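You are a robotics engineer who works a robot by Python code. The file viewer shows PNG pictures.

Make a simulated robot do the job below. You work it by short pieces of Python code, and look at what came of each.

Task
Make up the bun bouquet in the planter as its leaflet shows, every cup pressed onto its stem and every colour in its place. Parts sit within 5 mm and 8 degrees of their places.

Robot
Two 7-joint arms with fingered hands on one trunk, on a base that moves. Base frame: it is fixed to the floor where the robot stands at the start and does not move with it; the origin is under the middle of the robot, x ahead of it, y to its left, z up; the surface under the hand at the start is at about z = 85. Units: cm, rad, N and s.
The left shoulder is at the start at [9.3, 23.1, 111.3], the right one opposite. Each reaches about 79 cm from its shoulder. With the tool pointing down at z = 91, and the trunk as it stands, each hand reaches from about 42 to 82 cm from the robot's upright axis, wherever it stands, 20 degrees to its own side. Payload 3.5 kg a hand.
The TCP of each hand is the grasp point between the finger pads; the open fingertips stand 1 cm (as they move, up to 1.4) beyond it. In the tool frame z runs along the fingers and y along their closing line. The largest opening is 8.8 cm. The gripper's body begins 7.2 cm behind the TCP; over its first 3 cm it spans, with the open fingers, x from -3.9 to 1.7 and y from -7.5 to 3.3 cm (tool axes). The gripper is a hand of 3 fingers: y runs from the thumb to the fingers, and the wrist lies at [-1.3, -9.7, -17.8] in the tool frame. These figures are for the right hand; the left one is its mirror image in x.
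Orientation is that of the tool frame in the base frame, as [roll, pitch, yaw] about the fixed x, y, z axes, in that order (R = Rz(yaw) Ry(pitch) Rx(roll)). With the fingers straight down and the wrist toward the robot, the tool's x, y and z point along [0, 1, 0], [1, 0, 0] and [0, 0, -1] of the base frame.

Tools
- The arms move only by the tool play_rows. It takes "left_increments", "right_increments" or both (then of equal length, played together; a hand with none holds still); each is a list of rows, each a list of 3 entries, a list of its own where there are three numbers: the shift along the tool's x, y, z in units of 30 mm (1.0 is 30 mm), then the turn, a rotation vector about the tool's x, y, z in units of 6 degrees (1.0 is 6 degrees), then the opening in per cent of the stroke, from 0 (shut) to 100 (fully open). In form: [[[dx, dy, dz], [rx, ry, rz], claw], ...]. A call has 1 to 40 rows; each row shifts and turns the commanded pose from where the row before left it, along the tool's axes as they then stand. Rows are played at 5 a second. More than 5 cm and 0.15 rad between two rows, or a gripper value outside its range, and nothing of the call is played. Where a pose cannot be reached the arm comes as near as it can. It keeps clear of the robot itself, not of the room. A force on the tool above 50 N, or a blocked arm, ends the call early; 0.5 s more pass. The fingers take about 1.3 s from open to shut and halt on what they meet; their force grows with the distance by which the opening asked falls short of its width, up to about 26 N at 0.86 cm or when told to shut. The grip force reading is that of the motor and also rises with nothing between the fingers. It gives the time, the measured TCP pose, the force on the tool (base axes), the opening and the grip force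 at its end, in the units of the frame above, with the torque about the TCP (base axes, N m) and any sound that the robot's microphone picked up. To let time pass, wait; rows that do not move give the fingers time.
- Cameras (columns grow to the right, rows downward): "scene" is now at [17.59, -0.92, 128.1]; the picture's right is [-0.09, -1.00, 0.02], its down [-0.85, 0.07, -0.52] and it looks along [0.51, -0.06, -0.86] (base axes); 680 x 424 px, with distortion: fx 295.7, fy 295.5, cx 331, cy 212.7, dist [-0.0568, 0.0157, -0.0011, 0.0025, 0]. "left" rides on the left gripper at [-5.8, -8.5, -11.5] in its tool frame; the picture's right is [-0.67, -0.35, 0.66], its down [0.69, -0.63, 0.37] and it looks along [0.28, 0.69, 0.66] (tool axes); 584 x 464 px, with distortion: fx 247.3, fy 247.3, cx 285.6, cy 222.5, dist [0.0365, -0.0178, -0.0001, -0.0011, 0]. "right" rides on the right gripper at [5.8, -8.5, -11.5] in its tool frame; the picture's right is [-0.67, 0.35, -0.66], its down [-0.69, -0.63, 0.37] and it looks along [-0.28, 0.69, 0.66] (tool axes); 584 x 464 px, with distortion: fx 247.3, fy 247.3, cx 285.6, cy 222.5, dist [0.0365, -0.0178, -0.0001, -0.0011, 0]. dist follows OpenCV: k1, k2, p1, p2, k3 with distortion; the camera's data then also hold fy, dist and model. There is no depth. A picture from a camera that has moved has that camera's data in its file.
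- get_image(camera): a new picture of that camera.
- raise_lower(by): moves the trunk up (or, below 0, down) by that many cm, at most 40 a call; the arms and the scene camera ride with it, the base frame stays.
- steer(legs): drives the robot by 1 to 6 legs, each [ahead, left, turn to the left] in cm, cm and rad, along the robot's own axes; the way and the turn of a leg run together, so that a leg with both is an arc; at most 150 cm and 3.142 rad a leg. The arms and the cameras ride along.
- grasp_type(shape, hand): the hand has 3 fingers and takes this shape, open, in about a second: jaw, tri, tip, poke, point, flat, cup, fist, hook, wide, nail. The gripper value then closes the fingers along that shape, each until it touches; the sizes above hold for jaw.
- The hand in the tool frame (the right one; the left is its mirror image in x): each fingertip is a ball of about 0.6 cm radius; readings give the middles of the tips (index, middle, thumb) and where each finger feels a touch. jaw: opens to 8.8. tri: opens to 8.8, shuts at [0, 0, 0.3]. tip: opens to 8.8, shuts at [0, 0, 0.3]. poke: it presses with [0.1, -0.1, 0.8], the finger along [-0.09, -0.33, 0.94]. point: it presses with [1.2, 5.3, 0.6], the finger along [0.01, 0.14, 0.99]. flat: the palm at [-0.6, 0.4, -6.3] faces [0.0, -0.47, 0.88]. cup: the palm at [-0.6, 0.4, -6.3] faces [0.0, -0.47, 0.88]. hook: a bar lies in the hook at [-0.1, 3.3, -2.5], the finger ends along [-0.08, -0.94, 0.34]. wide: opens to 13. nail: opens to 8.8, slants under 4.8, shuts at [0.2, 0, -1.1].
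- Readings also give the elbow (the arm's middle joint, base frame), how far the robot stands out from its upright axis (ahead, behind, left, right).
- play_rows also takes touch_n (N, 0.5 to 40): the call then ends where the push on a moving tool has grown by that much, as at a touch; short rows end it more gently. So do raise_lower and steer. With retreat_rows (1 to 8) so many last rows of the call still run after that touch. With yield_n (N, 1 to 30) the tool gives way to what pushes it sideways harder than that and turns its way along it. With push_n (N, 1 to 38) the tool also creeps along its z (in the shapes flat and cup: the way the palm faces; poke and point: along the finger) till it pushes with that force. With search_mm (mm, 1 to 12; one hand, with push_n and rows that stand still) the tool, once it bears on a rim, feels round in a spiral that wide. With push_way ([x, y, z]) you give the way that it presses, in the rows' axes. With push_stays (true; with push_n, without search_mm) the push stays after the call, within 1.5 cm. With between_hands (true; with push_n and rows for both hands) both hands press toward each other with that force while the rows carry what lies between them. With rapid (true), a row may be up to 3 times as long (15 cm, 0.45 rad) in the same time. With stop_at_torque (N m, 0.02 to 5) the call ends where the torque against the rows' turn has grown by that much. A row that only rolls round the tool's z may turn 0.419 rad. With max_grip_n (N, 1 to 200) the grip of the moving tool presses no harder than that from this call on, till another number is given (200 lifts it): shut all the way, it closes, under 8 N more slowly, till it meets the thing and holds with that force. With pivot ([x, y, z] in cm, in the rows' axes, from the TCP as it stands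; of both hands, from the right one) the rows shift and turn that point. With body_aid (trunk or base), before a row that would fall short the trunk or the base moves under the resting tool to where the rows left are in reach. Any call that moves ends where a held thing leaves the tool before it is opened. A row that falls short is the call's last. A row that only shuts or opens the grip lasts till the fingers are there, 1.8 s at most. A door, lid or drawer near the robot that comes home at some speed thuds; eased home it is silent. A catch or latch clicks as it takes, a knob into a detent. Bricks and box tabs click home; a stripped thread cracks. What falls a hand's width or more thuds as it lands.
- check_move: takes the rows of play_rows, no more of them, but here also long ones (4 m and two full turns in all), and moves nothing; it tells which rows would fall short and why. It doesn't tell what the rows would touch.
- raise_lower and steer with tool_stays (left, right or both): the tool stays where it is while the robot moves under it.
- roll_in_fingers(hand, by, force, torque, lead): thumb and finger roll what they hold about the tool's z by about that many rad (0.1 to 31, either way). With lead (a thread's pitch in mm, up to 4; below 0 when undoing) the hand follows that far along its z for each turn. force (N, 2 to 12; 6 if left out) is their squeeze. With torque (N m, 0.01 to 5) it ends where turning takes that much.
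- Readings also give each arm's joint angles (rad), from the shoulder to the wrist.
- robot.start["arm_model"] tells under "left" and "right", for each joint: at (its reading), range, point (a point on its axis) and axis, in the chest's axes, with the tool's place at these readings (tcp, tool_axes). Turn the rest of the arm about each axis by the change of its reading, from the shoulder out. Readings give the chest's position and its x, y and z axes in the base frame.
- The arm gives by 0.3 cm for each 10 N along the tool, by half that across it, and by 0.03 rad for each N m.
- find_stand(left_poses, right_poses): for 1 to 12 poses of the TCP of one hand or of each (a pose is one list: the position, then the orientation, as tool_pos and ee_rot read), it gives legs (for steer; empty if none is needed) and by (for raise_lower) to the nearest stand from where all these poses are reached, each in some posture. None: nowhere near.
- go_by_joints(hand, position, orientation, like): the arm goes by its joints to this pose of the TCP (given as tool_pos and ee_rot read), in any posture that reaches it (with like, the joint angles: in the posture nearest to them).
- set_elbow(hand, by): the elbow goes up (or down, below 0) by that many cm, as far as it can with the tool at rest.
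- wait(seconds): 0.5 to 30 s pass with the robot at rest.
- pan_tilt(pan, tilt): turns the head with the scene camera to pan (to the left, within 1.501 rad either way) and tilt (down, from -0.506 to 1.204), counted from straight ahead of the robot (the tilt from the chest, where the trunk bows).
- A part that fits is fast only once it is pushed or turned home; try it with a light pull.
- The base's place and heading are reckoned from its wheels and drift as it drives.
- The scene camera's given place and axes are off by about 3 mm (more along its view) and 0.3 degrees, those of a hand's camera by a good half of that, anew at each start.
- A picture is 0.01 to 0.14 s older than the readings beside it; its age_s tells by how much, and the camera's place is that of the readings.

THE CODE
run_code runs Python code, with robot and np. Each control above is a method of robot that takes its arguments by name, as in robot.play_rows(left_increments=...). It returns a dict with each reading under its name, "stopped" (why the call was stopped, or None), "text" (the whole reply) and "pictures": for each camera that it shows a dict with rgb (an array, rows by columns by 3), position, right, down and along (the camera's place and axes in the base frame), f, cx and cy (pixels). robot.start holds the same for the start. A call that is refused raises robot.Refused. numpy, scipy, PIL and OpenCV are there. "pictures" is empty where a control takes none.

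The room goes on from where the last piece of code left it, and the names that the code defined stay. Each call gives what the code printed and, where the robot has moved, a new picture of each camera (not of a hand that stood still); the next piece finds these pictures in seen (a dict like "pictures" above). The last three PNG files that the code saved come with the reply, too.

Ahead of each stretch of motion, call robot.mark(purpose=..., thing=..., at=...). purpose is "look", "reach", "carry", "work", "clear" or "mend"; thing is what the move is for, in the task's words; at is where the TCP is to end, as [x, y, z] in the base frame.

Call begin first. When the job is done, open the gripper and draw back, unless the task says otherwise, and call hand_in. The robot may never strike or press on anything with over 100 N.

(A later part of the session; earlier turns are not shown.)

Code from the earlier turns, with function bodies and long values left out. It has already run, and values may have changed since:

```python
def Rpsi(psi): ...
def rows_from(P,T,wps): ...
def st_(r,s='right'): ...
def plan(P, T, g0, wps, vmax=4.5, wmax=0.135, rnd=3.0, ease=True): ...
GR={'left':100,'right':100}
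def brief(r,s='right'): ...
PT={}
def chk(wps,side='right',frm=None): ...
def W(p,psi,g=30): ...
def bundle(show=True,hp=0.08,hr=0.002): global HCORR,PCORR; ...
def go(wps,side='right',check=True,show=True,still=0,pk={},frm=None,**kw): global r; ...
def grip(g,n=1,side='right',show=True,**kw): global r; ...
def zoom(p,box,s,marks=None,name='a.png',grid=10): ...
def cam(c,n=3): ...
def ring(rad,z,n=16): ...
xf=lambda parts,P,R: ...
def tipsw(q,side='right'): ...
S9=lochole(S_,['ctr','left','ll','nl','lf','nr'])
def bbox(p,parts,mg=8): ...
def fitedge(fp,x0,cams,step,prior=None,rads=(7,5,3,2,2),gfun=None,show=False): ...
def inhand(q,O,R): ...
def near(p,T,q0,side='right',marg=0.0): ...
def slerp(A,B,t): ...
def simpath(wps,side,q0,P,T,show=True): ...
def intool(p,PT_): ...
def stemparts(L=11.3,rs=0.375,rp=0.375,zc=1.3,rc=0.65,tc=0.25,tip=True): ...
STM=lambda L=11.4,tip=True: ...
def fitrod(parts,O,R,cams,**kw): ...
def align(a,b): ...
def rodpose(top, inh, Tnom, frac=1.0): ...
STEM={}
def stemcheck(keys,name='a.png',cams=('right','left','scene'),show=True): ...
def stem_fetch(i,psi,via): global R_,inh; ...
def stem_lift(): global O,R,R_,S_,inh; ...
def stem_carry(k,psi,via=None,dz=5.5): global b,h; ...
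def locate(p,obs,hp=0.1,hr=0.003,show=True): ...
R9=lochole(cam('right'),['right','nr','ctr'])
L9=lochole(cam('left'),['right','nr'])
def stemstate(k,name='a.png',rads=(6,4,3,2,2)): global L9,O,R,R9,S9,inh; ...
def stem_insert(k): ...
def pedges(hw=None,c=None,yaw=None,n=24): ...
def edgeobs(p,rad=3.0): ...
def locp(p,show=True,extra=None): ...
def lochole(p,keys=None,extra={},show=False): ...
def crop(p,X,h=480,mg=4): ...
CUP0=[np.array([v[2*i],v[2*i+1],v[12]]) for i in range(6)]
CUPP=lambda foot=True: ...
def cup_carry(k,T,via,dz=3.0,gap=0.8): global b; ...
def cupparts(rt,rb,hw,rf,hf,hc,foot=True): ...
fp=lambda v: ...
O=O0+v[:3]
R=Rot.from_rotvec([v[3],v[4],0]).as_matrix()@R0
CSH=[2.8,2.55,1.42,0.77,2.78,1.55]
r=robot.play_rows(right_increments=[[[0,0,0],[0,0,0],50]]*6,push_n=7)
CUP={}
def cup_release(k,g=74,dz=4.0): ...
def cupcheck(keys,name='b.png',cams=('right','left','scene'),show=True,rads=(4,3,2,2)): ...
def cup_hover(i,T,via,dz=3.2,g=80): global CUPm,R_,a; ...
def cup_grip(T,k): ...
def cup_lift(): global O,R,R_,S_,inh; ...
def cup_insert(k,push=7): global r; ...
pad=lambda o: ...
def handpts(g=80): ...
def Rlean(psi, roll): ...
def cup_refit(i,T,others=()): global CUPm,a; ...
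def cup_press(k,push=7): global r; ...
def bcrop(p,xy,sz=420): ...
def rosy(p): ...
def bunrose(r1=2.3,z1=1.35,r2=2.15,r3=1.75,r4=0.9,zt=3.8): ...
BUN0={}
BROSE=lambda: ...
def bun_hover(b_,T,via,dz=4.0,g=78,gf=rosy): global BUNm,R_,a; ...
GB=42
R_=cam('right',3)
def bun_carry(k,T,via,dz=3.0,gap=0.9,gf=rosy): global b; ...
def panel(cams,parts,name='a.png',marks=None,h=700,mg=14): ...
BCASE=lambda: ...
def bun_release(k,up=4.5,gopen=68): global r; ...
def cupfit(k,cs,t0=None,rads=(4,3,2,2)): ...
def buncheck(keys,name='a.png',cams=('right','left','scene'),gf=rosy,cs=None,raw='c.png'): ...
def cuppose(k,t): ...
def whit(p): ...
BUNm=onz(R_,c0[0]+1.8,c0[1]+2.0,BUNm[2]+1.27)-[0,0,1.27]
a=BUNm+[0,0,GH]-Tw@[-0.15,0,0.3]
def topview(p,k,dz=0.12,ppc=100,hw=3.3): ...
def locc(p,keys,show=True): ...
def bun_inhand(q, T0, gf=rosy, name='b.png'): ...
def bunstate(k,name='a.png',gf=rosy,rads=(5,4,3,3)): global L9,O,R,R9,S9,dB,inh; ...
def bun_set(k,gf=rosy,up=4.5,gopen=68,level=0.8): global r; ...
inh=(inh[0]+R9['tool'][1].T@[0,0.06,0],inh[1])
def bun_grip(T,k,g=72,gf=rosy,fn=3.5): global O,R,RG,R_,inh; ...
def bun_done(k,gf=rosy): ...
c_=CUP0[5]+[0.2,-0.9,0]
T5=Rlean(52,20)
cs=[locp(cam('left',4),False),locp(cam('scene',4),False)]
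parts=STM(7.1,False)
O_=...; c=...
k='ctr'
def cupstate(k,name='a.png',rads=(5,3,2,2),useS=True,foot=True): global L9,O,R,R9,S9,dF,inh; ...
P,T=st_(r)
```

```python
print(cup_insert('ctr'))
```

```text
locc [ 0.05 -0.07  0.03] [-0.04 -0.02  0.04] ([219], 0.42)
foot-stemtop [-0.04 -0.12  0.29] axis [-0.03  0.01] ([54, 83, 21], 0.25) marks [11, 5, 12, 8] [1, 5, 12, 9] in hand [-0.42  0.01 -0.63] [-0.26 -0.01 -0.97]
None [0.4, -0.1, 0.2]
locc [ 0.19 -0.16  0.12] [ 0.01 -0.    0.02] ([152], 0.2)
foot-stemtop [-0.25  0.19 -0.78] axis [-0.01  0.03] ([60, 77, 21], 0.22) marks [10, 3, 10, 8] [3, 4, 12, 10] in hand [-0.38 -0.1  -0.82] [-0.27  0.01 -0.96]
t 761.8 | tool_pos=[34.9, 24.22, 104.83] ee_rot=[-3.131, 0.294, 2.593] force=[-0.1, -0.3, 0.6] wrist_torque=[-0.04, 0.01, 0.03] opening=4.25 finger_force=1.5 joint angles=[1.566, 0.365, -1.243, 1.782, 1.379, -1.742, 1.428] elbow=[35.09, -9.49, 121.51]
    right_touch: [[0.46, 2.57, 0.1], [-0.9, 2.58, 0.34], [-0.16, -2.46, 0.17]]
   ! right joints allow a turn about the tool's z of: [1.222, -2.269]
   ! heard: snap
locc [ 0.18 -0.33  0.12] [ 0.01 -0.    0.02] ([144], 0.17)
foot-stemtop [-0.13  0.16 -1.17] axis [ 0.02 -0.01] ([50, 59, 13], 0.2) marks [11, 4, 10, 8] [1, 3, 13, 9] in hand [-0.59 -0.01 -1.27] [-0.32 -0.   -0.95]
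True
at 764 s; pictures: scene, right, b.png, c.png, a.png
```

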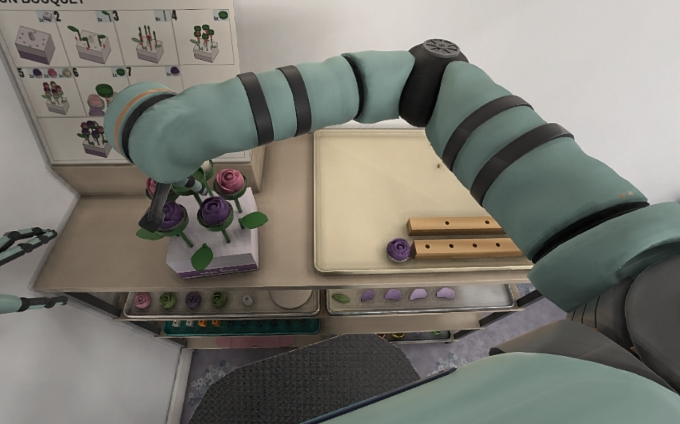

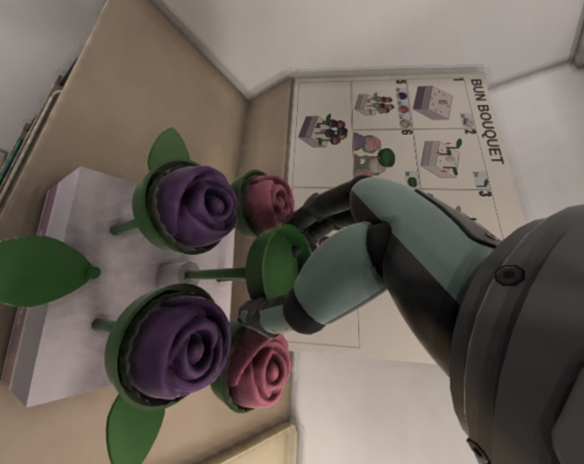

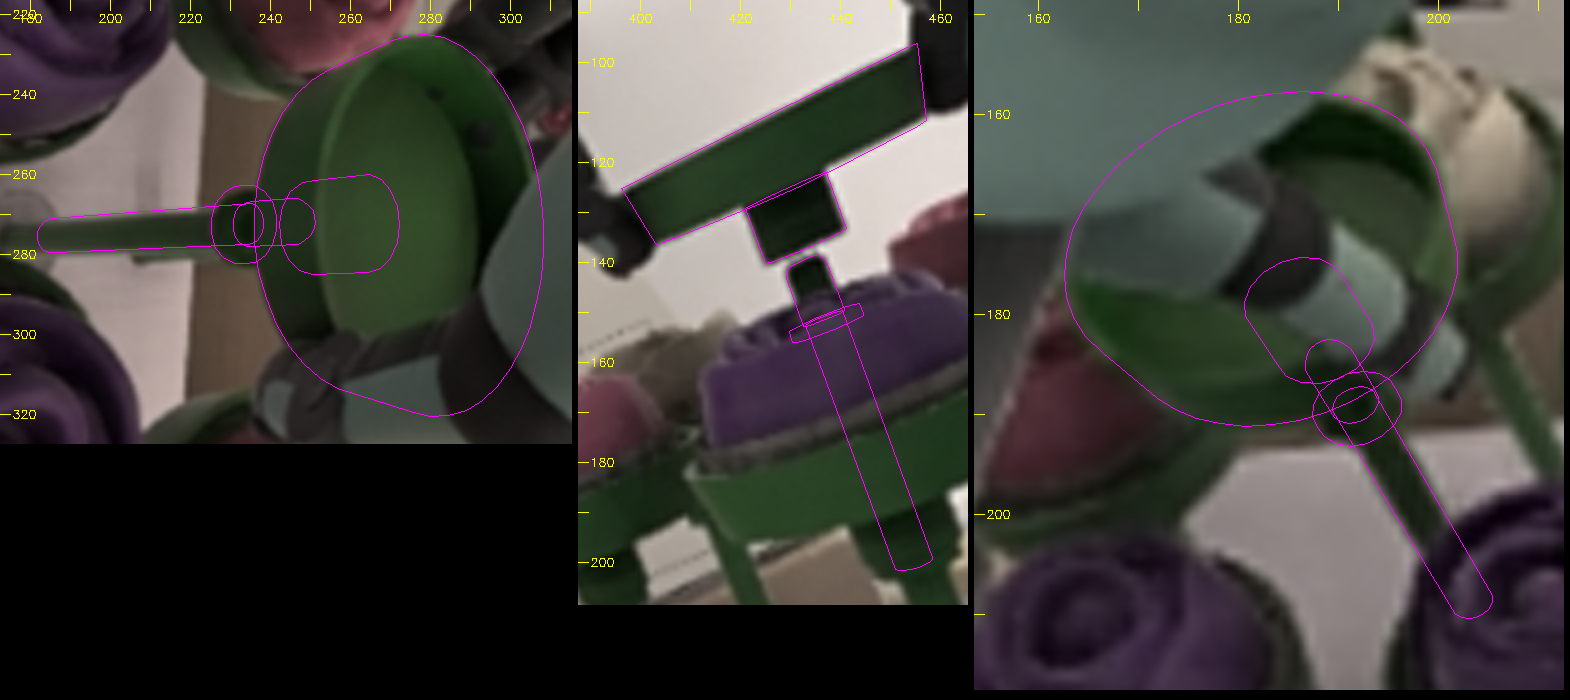

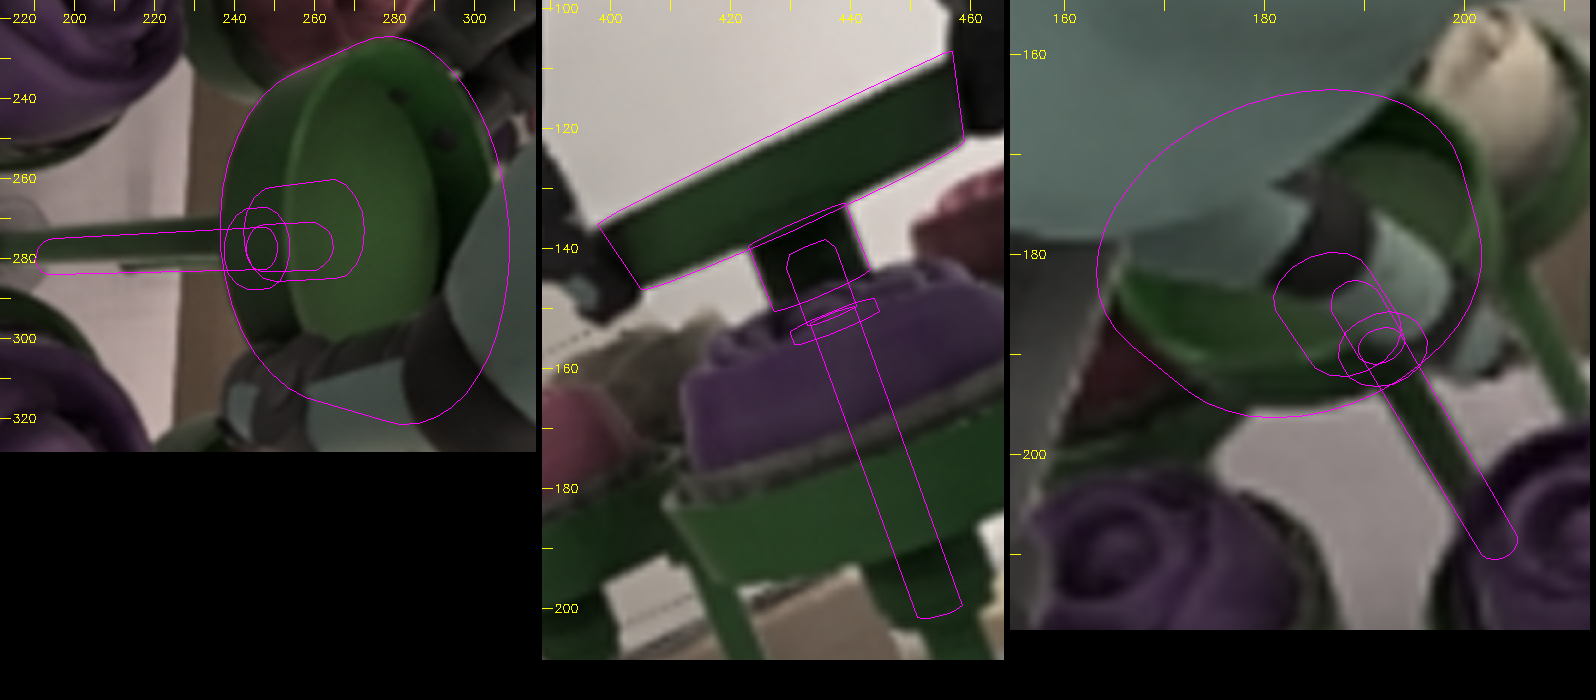

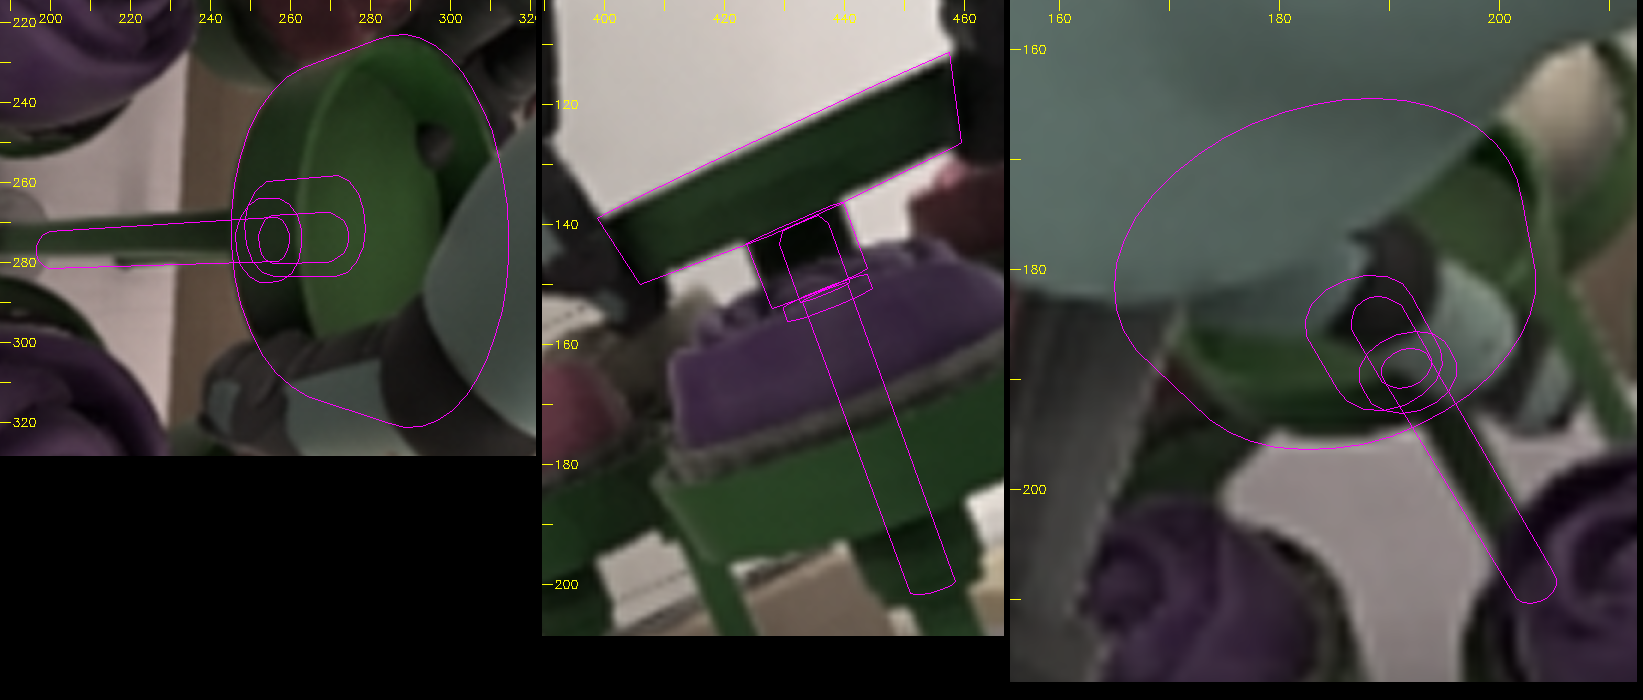

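```python
P,T=st_(r);robot.mark(purpose='clear',thing='cup',at=(P+[0,0,4.5]).tolist())
CUP['ctr']=(O.copy(),R.copy())
poses=[(P,T,58),(P+[0,0,0.25],T,63),(P+[0,0,0.6],T,69),(P+[0,0,1.2],T,74),(P+[0,0,2.6],T,76),(P+[0,0,4.0],T,76),(P+[0,0,4.5],T,76)]
r=robot.play_rows(right_increments=rows_from(P,T,poses));GR['right']=76;brief(r)
cs=[locp(cam('left',4),False),locp(cam('scene',4),False)]
for k_ in ('right','far','left','nl','nr','ctr'):
    t,c=cupfit(k_,cs,rads=(5,4,3,2,2));print(k_,CUP[k_][0]-PT['H'+k_],c)
Rt=locc(cam('right',4),list(CUP));cs=[Rt]+cs
panel(cs,sum([xf(CUPP(False),*CUP[k_]) for k_ in CUP],[]),'a.png')
```

```text
t 766.1 | tool_pos=[35.03, 24.29, 109.31] ee_rot=[-3.133, 0.294, 2.593] force=[0.6, 0.3, 0.1] wrist_torque=[0.0, -0.01, -0.01] opening=6.73 finger_force=0.0 joint angles=[1.651, 0.391, -1.189, 1.777, 1.499, -1.784, 1.421] elbow=[34.97, -9.2, 124.65]
   ! right joints allow a turn about the tool's z of: [1.222, -2.094]
right [-0.23 -0.37  8.97] ([46, 29], 0.14)
far [0.15 0.22 8.98] ([40, 25], 0.18)
left [0.38 0.13 8.97] ([69, 15], 0.16)
nl [0.29 0.24 8.97] ([89, 34], 0.25)
nr [ 0.27 -0.3   8.97] ([90, 43], 0.44)
ctr [ 0.25 -0.26  9.99] ([76, 45], 0.22)
locc [0.06 0.1  0.01] [-0.02  0.    0.07] ([284], 0.38)
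at 769 s; pictures: scene, right, a.png
```

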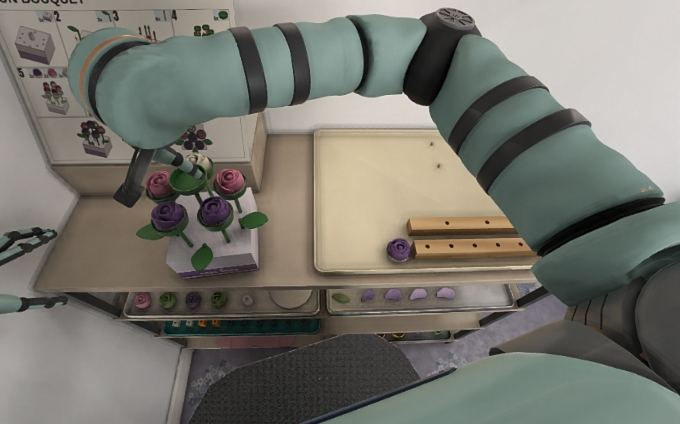

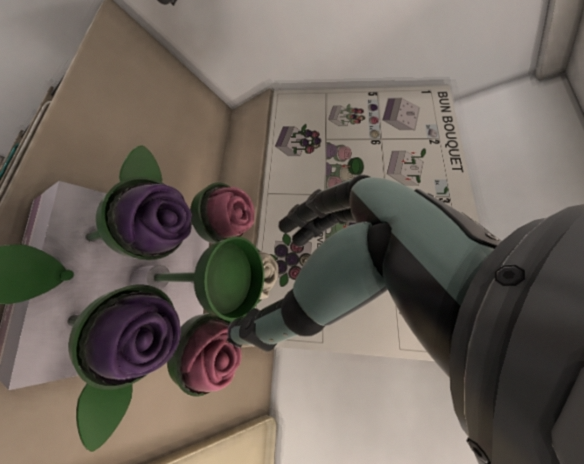

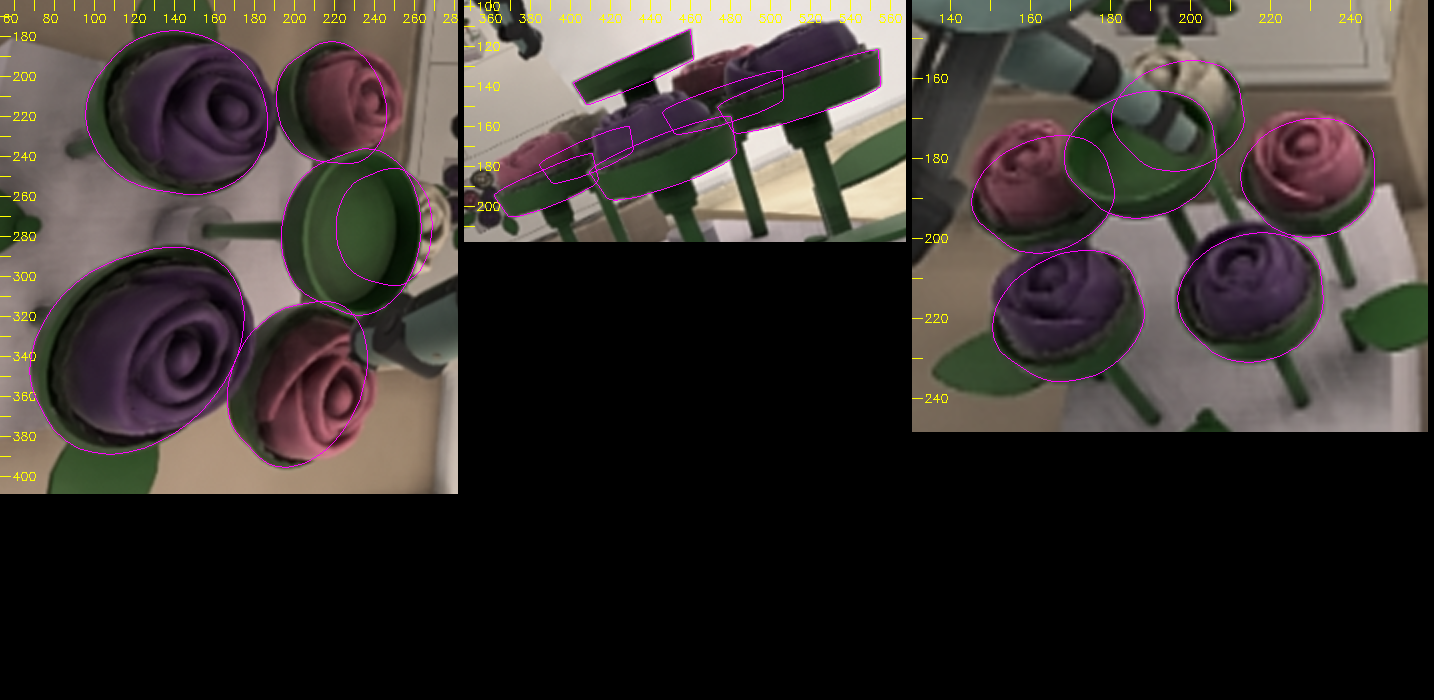

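```python
c_=BUN0['v3']
for psi in (15,25,32,40,48,140,155):
    Tt=Rpsi(psi);y=Tt[:,1];th=c_-3.6*y;
    w=[(np.array([35,9,110.]),Rlean(52 if psi<90 else 90,8),76),(c_+[0,0,9],Tt,72),(c_+[0,0,5],Tt,72),(c_+[0,0,1.2],Tt,72),(c_+[0,0,9],Tt,72),(np.array([35,8,111.]),Rpsi(50 if psi<90 else 90),50),(CUP['ctr'][0]+[0,0,5],Rpsi(58),50),(CUP['ctr'][0]+[0,0,0.8],Rpsi(58),50)]
    print(psi,'thumb',th[:2],chk(w)[:330])
p=PCORR['r6'];zoom(p,bbox(p,xf([ring(5,0),ring(5,3)],c_,np.eye(3)),5),7,[(np.array([PT['SA'],PT['SBk']]),(255,0,0))],'a.png');
```

```text
15 thumb [ 28.08 -13.55] right hand would fall short: row 2, 3, 4, 5, 6 (row 2: joint 4 at its end (1 is at the shoulder); short by 16.5 cm and 0.401 rad; another posture of the arm reaches the last pose; with body_aid the robot looks for a place from which the rows are in reach)
25 thumb [ 28.3  -14.14] right hand would fall short: row 2, 3, 4, 5, 6 (row 2: joint 4 at its end (1 is at the shoulder); short by 16.4 cm and 0.297 rad; another posture of the arm reaches the last pose; with body_aid the robot looks for a place from which the rows are in reach)
32 thumb [ 28.51 -14.53] right hand would fall short: row 2, 3, 4, 5, 6 (row 2: joint 4 at its end (1 is at the shoulder); short by 15.4 cm and 0.227 rad; another posture of the arm reaches the last pose; with body_aid the robot looks for a place from which the rows are in reach)
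40 thumb [ 28.8  -14.94] right hand would fall short: row 2, 3, 4, 5, 6 (row 2: joint 4 at its end (1 is at the shoulder); short by 15.3 cm and 0.14 rad; another posture of the arm reaches the last pose; with body_aid the robot looks for a place from which the rows are in reach)
48 thumb [ 29.15 -15.3 ] right hand would fall short: row 2, 6 (row 2: joint 4 at its end (1 is at the shoulder); short by 14.1 cm and 0.07 rad; another posture of the arm reaches the last pose; with body_aid the robot looks for a place from which the rows are in reach)
140 thumb [ 34.32 -14.94] every row is in reach
155 thumb [ 34.82 -14.14] every row is in reach
at 772 s; pictures: scene, a.png
```

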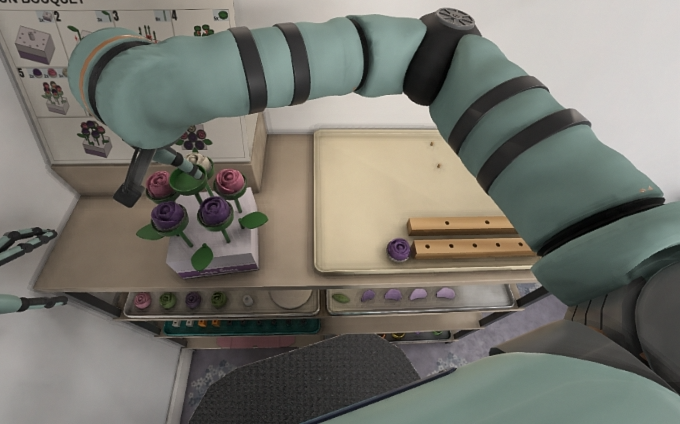

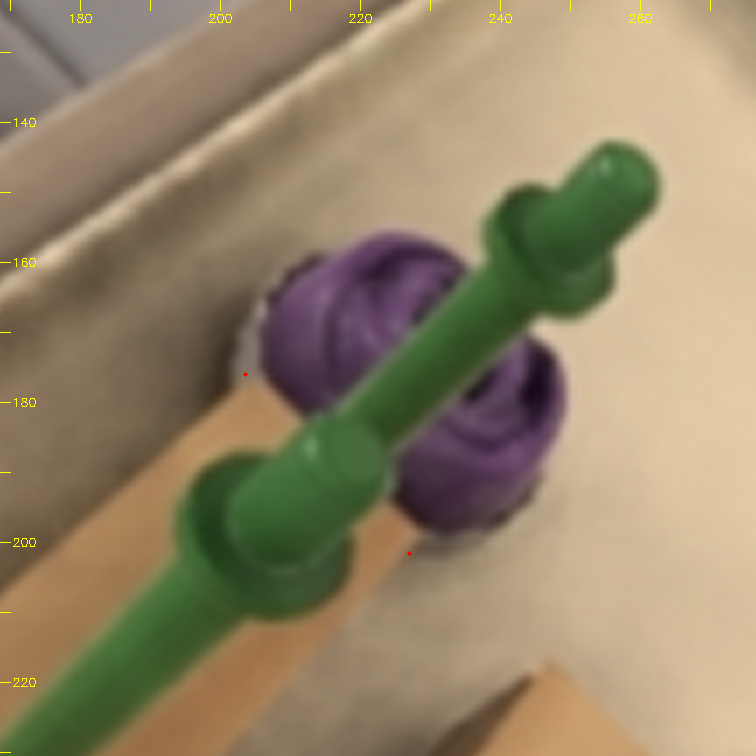

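```python
def drychk(wps,**pk):
    P,T=st_(r);poses=plan(P,T,GR['right'],wps,**pk);step=max(1,int(np.ceil(len(poses)/40)));sub=poses[::-1][::step][::-1]
    return len(poses),robot.check_move(right_increments=rows_from(P,T,sub))['text'][:400]
Tv=Rpsi(163)
w=[(np.array([36,9,110.]),Rlean(90,5),74),(c_+[1.5,3,13],Rpsi(150),72),(c_+[0,0,9],Tv,72),(c_+[0,0,1.2],Tv,72)]
print(drychk(w,rnd=7))
print(drychk(w+[(c_+[1,2,11],Tv,50),(np.array([35,8,111.]),Rpsi(120),50),(CUP['ctr'][0]+[0,0,5],Rpsi(105),50),(CUP['ctr'][0]+[0,0,0.8],Rpsi(105),50)],rnd=6))
q=np.array(r['right_joint angles']);P,T=st_(r)
for i,(p_,T_,g_) in enumerate(plan(P,T,76,w,rnd=7)):
    q,e,el=near(p_,T_,q)
    if i%3==0: print(np.round(p_,1),np.round(q,2),round(float(e),2),np.round(el,0))
print(np.round(q,2),np.round(el,0))
```

```text
(17, 'every row is in reach\nright fingertips at the last pose, as now bent (base frame): [[27.4, -11.9, 86.2], [27.8, -10.5, 86.3], [35.1, -13.8, 86.2]]')
(30, 'every row is in reach\nright fingertips at the last pose, as now bent (base frame): [[33.8, 27.5, 106.5], [35.2, 27.9, 106.6], [36.3, 20.0, 106.6]]')
[ 35.1  22.5 109.4] [ 1.59  0.45 -1.16  1.82  1.49 -1.72  1.31] 0.0 [ 35. -12. 124.]
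[ 35.8  12.1 109.7] [ 1.33  0.83 -0.92  2.06  1.73 -1.47  0.66] 0.0 [ 35. -25. 120.]
[ 35.2   3.9 106.8] [ 1.09  1.02 -0.77  2.07  2.11 -1.45 -0.01] 0.0 [ 32. -32. 118.]
[ 34.1  -3.2 102.4] [ 0.91  1.11 -0.73  2.02  2.41 -1.65 -0.52] 0.0 [ 29. -36. 116.]
[ 32.7 -10.2  97.6] [ 0.8   1.16 -0.77  1.96  2.59 -1.92 -0.89] 0.0 [ 27. -38. 115.]
[ 31.6 -12.6  88.2] [ 0.63  1.05 -0.8   1.86  2.41 -1.99 -1.13] 0.0 [ 25. -38. 110.]
[ 0.6   1.03 -0.8   1.83  2.37 -1.98 -1.16] [ 25. -38. 109.]
at 774 s; pictures: scene
```

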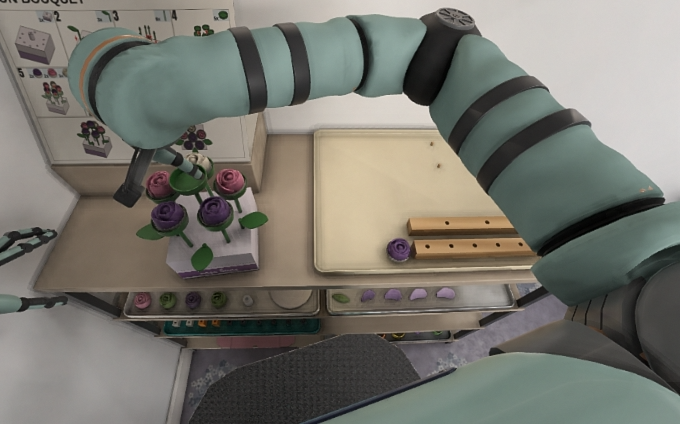

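```python
Tv=Rpsi(161)
bun_hover('v3',Tv,[(np.array([36,9,110.5]),Rlean(90,5),72),(c_+[1.5,3,13],Rpsi(148),70)],g=68)
t=np.array(r['right_fingertips']);print('tips at grasp',a+t@Tv.T)
zoom(R_,(150,190,340,400),4,[(a+t@Tv.T,(255,0,0),4),(np.array([PT['SA'],PT['SBk'],PT['RA'],PT['RB']]),(0,0,255),3)],'a.png');
```

```text
t 779.0 | tool_pos=[31.3, -12.61, 90.81] ee_rot=[3.134, -0.002, -1.91] force=[0.4, 0.0, -1.2] wrist_torque=[-0.02, 0.02, 0.0] opening=6.13 finger_force=0.0 joint angles=[0.63, 1.108, -0.757, 1.943, 2.471, -1.986, -1.045] elbow=[25.6, -38.93, 110.72]
   ! right joints allow a turn about the tool's z of: [2.094, -2.793]
bun seen off by [-0.05 -0.07] ([87], 0.74)
tips at grasp [[ 27.9  -12.13  86.34]
 [ 28.35 -10.77  86.4 ]
 [ 35.02 -14.01  86.45]]
at 779 s; pictures: scene, right, c.png, a.png
```

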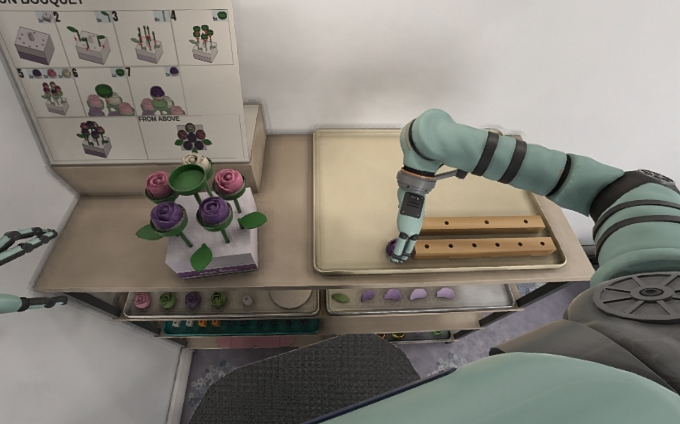

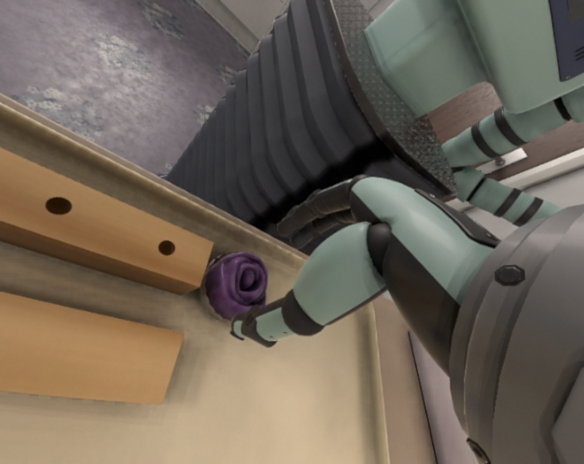

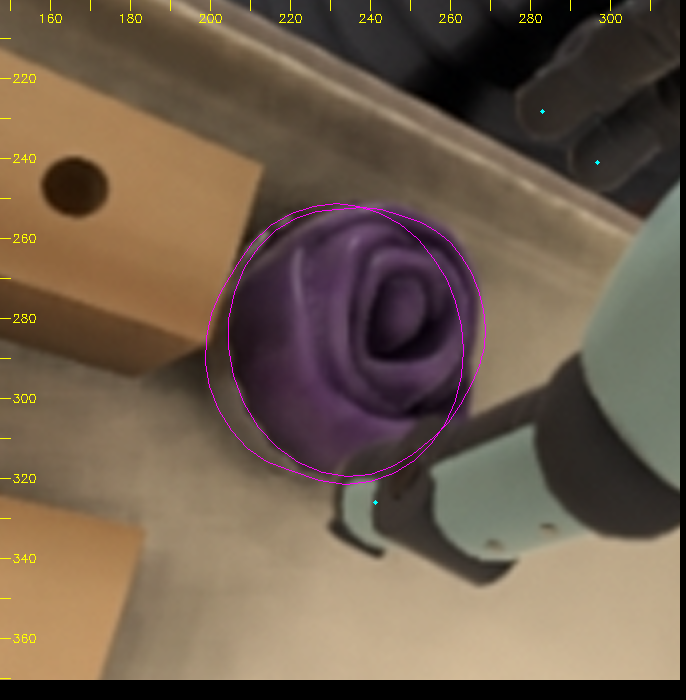

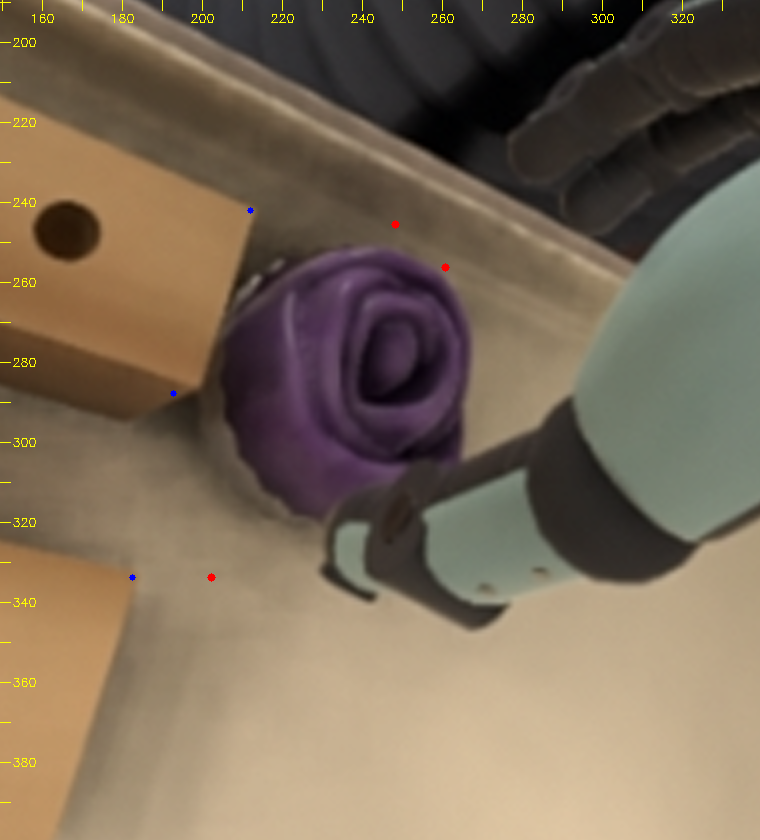

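```python
EMPTY=['ctr','right','far','left','nl','nr']
k='ctr';bun_grip(Tv,k,g=66)
cs=[locp(cam('left',4),False),locp(cam('scene',4),False)]
for k_ in ('right','far','left','nl','nr','ctr'):
    t,c=cupfit(k_,cs,rads=(4,3,2,2));print(k_,CUP[k_][0]-PT['H'+k_],c)
P,T=st_(r)
bun_carry('ctr',Rpsi(100),[(P+[1,1.5,8],T,GB),W((35,8,111.2),118,GB)],dz=2.8)
```

```text
Traceback (most recent call last):
  File "code176", line 2, in <module>
    k='ctr';bun_grip(Tv,k,g=66)
            ~~~~~~~~^^^^^^^^^^^
  File "code164", line 4, in bun_grip
    assert not r['stopped'],r['text']
           ^^^^^^^^^^^^^^^^
AssertionError: time: 783.9
left_tool_pos: [22.43, 42.11, 101.63]
left_ee_rot: [2.398, 0.377, 1.339]
left_force: [-0.1, -0.5, 0.4]
left_wrist_torque: [-0.01, 0.0, 0.0]
left_opening: 8.12
left_finger_force: 0.1
left_shape: jaw
left_fingertips: [[-0.51, 4.79, 0.26], [0.91, 5.06, 0.32], [0.03, -5.04, 0.11]]
left_joint angles: [-0.14, 0.213, 0.616, 2.276, 1.829, -1.429, 0.0]
left_elbow: [-14.36, 33.67, 92.8]
right_tool_pos: [31.31, -12.92, 86.67]
right_ee_rot: [3.139, 0.0, -1.901]
right_force: [0.3, -0.4, 1.5]
right_wrist_torque: [0.01, 0.06, -0.02]
right_opening: 5.93
right_finger_force: 0.1
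right_shape: jaw
right_fingertips: [[0.51, 3.48, 0.33], [-0.94, 3.51, 0.29], [0.01, -3.56, 0.22]]
right_touch: [-, [-0.74, 4.83, -0.16], -]
right_joint angles: [0.557, 1.035, -0.747, 1.864, 2.37, -1.995, -1.117]
right_elbow: [24.4, -38.17, 108.09]
right joints allow a turn about the tool's z of: [3.665, -2.793]
trunk travel left (down, up): [-29.3, 16.2]
robot x, y, heading: [-5.03, 2.89, 0.266]
stands out: [45.2, 23.7, 48.3, 55.0]
chest position: [-5.77, 2.9, 121.75]
chest axes: [[0.9631, 0.2591, -0.0721], [-0.2598, 0.9657, 0.0002], [0.0697, 0.0186, 0.9974]]
head pan, tilt: [-0.298, 0.922]
stops so far: 1
stopped in row 4 (right hand): the force on the tool changed by as much as was asked; the commanded pose now lies on the row's line, as far along as the tool got
at 784 s; pictures: scene, right
```

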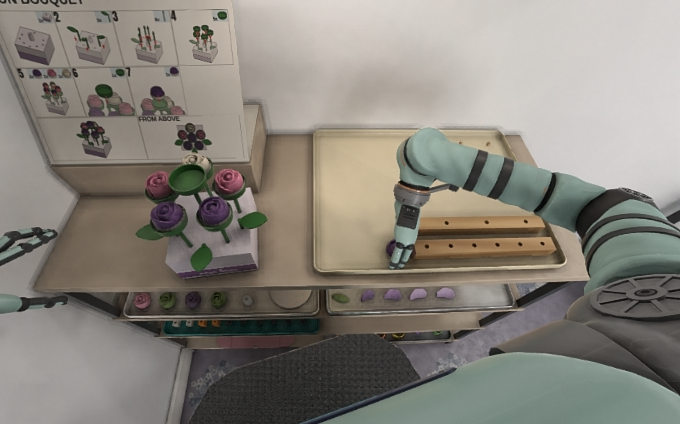

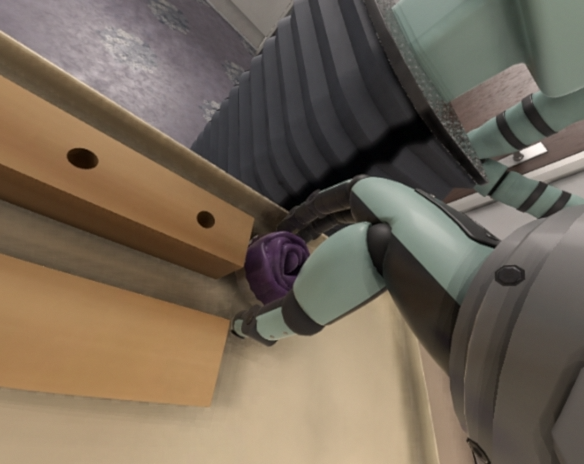

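```python
R_=cam('right',3);Ph,Th=R_['tool']
v,c=fitedge(lambda v:xf(BROSE(),BUNm+[v[0],v[1],0],np.eye(3)),[0,0],[R_],[.03,.03],rads=(6,4,3,3),gfun=rosy)
e=Th.T@(BUNm+[v[0],v[1],0]-Ph);print('bun base in tool frame',e,c)
panel([R_],xf(BROSE()+BCASE(),BUNm+[v[0],v[1],0],np.eye(3)),'c.png',marks=[(tipsw(R_),(0,255,255))],mg=30)
assert abs(e[0]+0.15)<0.4 and abs(e[1])<0.45
grip(GB,2,max_grip_n=3.5)
robot.mark(purpose='carry',thing='bun',at=(CUP['ctr'][0]+[0,0,1.0]).tolist())
P,T_=st_(r);go([(P+[0,0.3,3.5],T_,GB)],pk=dict(vmax=1.2),still=1,check=False)
R_=cam('right',2);Ph,Th=R_['tool'];inh=bun_inhand(R_,Tv);O,R=Ph+Th@inh[0],Th@inh[1]
panel([R_],xf(BROSE()+BCASE(),O,R),'b.png',marks=[(tipsw(R_),(0,255,255))],mg=25)
```

```text
bun base in tool frame [-0.22  0.27  1.42] ([64], 0.61)
t 788.1 | tool_pos=[31.3, -12.92, 86.63] ee_rot=[3.141, 0.0, -1.899] force=[-0.4, -1.1, -0.5] wrist_torque=[-0.02, 0.02, 0.01] opening=4.31 finger_force=3.7 joint angles=[0.557, 1.033, -0.747, 1.864, 2.367, -1.993, -1.117] elbow=[24.4, -38.17, 108.09]
    right_touch: [[0.41, 2.25, 0.28], [-0.84, 2.24, 0.37], [-0.14, -2.31, 0.17]]
   ! right joints allow a turn about the tool's z of: [3.665, -2.793]
   tips [[0.5, 2.68, 0.31], [-0.87, 2.77, 0.3], [0.02, -2.77, 0.32]]
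t 789.5 | tool_pos=[31.3, -12.79, 90.16] ee_rot=[-3.139, 0.0, -1.899] force=[-0.3, -0.6, -1.1] wrist_torque=[0.01, 0.01, 0.02] opening=4.27 finger_force=3.1 joint angles=[0.614, 1.098, -0.749, 1.936, 2.452, -1.997, -1.058] elbow=[25.15, -38.72, 110.11]
    right_touch: [[0.37, 2.4, 0.3], [-0.95, 2.4, 0.28], [-0.08, -2.31, 0.14]]
   ! right joints allow a turn about the tool's z of: [2.269, -2.793]
in hand [-0.23  0.06  1.04] ([65], 0.39)
at 790 s; pictures: scene, right, c.png, b.png
```

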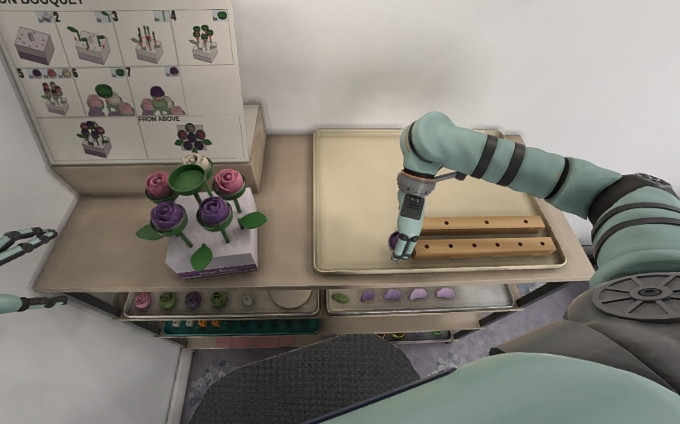

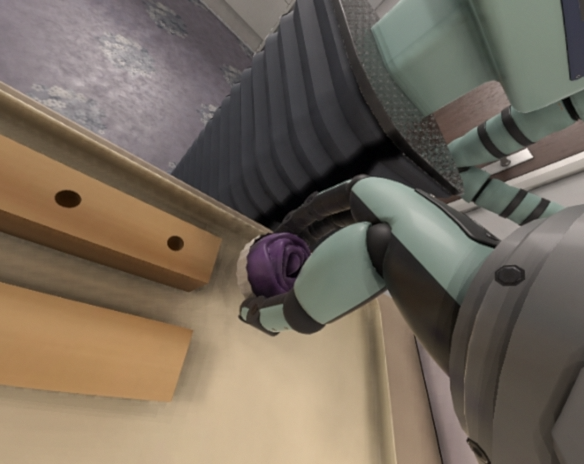

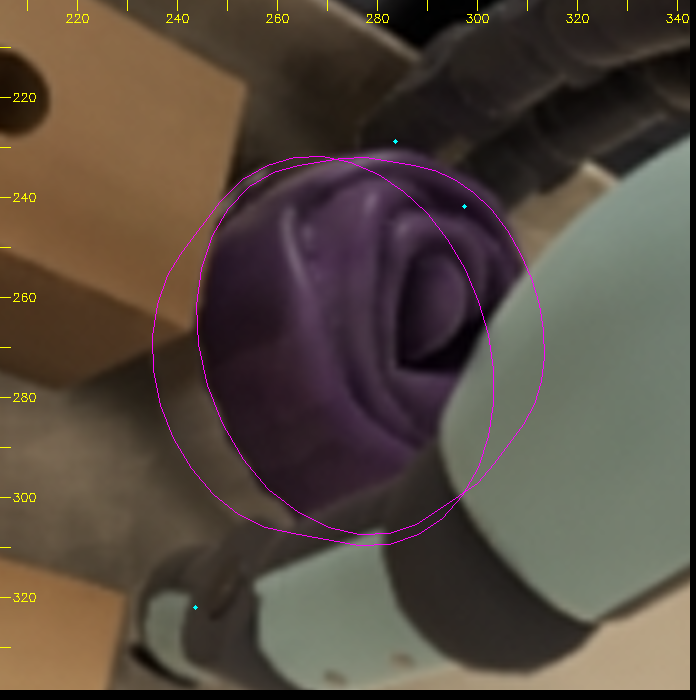

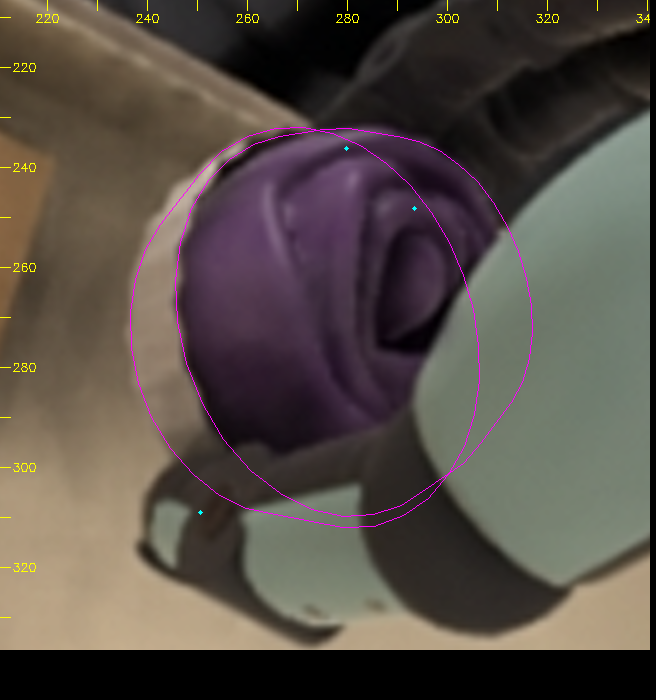

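```python
assert r['right_opening']>4.0
inh=(inh[0]+[0,0,0.08],inh[1])
cs=[locp(cam('left',4),False),locp(cam('scene',4),False)]
for k_ in ('right','far','left','nl','nr','ctr'):
    t,c=cupfit(k_,cs,rads=(5,4,3,2,2));print(k_,CUP[k_][0]-PT['H'+k_],c)
P,T=st_(r)
bun_carry('ctr',Rpsi(100),[(P+[1,1.5,8],T,GB),W((35,8,111.0),118,GB)],dz=2.8)
```

```text
right [-0.22 -0.34  8.97] ([44, 27], 0.16)
far [0.09 0.26 8.98] ([40, 28], 0.22)
left [0.37 0.15 8.97] ([66, 14], 0.18)
nl [0.31 0.27 8.97] ([88, 34], 0.24)
nr [ 0.28 -0.28  8.97] ([83, 42], 0.35)
ctr [ 0.22 -0.24 10.  ] ([76, 53], 0.21)
t 799.3 | tool_pos=[35.13, 23.73, 108.2] ee_rot=[3.139, 0.001, -2.964] force=[-0.1, 0.1, -0.1] wrist_torque=[0.01, 0.01, -0.01] opening=4.26 finger_force=3.6 joint angles=[1.457, 0.482, -1.014, 1.58, 1.923, -1.361, 0.232] elbow=[36.07, -13.74, 120.33]
    right_touch: [[0.39, 2.36, 0.25], [-0.93, 2.26, 0.22], [-0.04, -2.44, 0.16]]
   ! right joints allow a turn about the tool's z of: [2.269, -1.396]
base-rim [ 0.11 -0.15  1.1 ] base-hole [ 0.33 -0.4 ] axis [-0.01 -0.  ] ([55, 25, 43], 0.45) in hand [-0.23  0.06  1.12] [ 0. -0. -1.] tips over rim [1.86 1.94 1.98]
at 801 s; pictures: scene, right, a.png
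```

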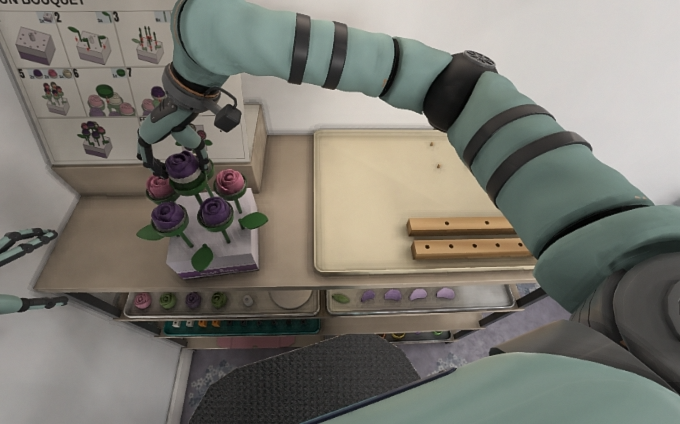

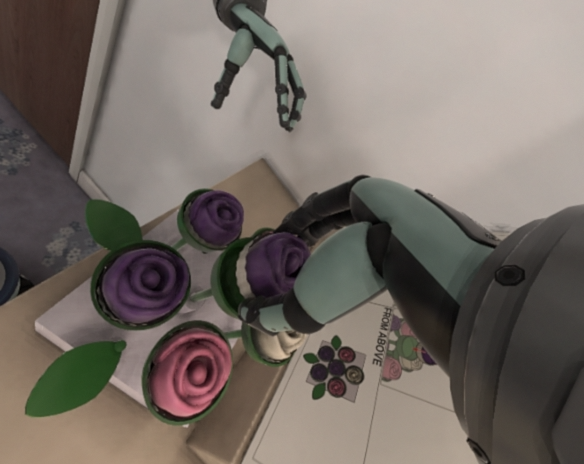

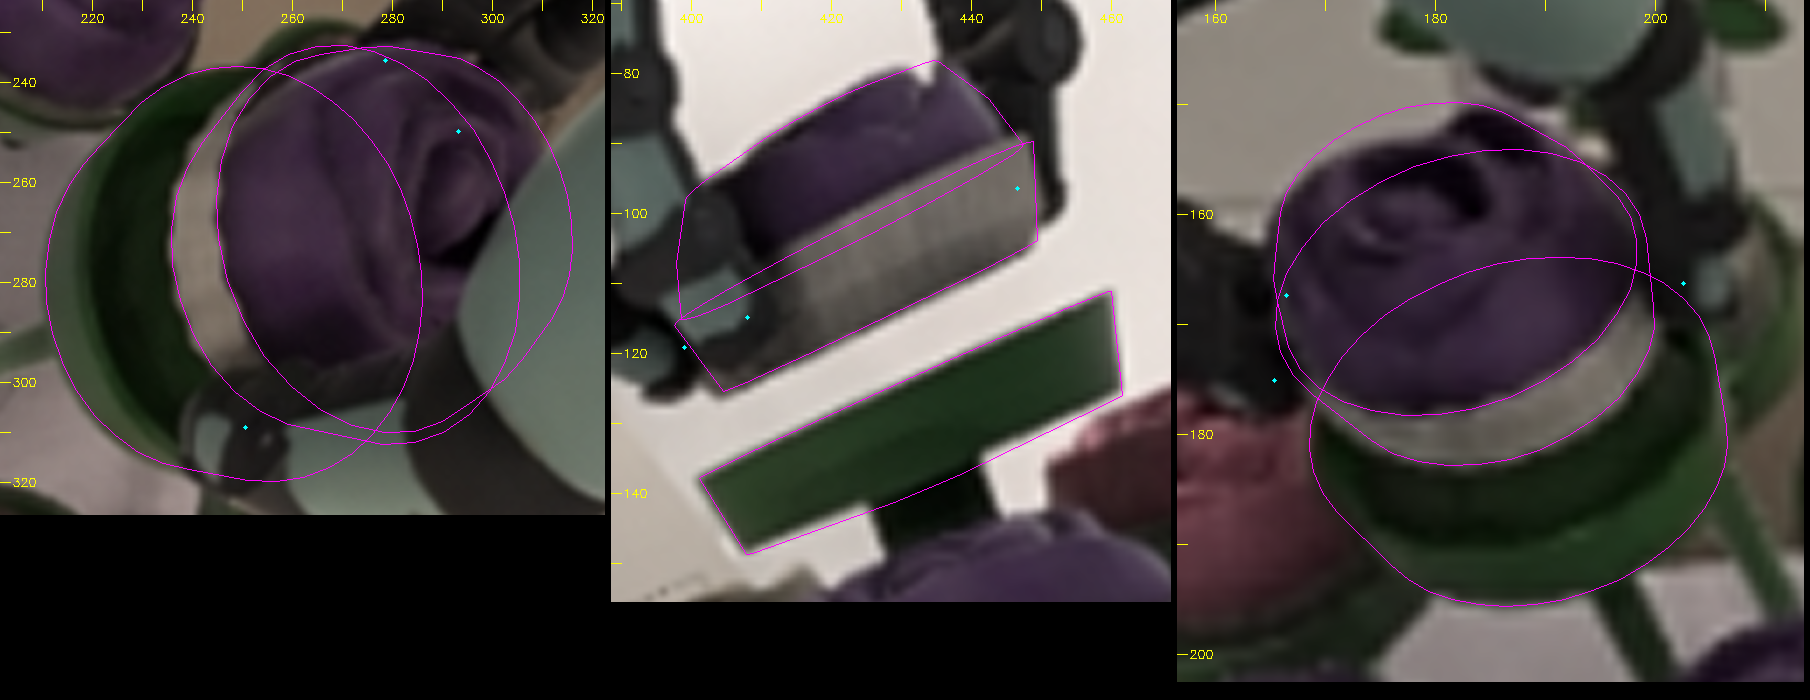

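```python
if bun_set('ctr',level=0.3): cs=bun_done('ctr')
```

```text
t 804.2 | tool_pos=[34.98, 24.06, 107.06] ee_rot=[3.139, 0.001, -2.964] force=[-0.3, -0.1, -0.3] wrist_torque=[-0.01, 0.0, -0.01] opening=4.27 finger_force=3.4 joint angles=[1.44, 0.466, -1.026, 1.576, 1.892, -1.344, 0.229] elbow=[35.86, -13.55, 119.51]
    right_touch: [[0.35, 2.36, 0.36], [-0.79, 2.3, 0.3], [-0.07, -2.3, 0.19]]
   ! right joints allow a turn about the tool's z of: [2.269, -1.396]
base-rim [-0.26  0.2  -0.13] base-hole [-0.04 -0.04] axis [ 0.05 -0.01] ([57, 45, 42], 0.36) in hand [-0.15  0.08  1.15] [-0.05 -0.01 -1.  ] tips over rim [0.66 0.74 0.77]
NOT IN
at 806 s; pictures: scene, right, b.png
```

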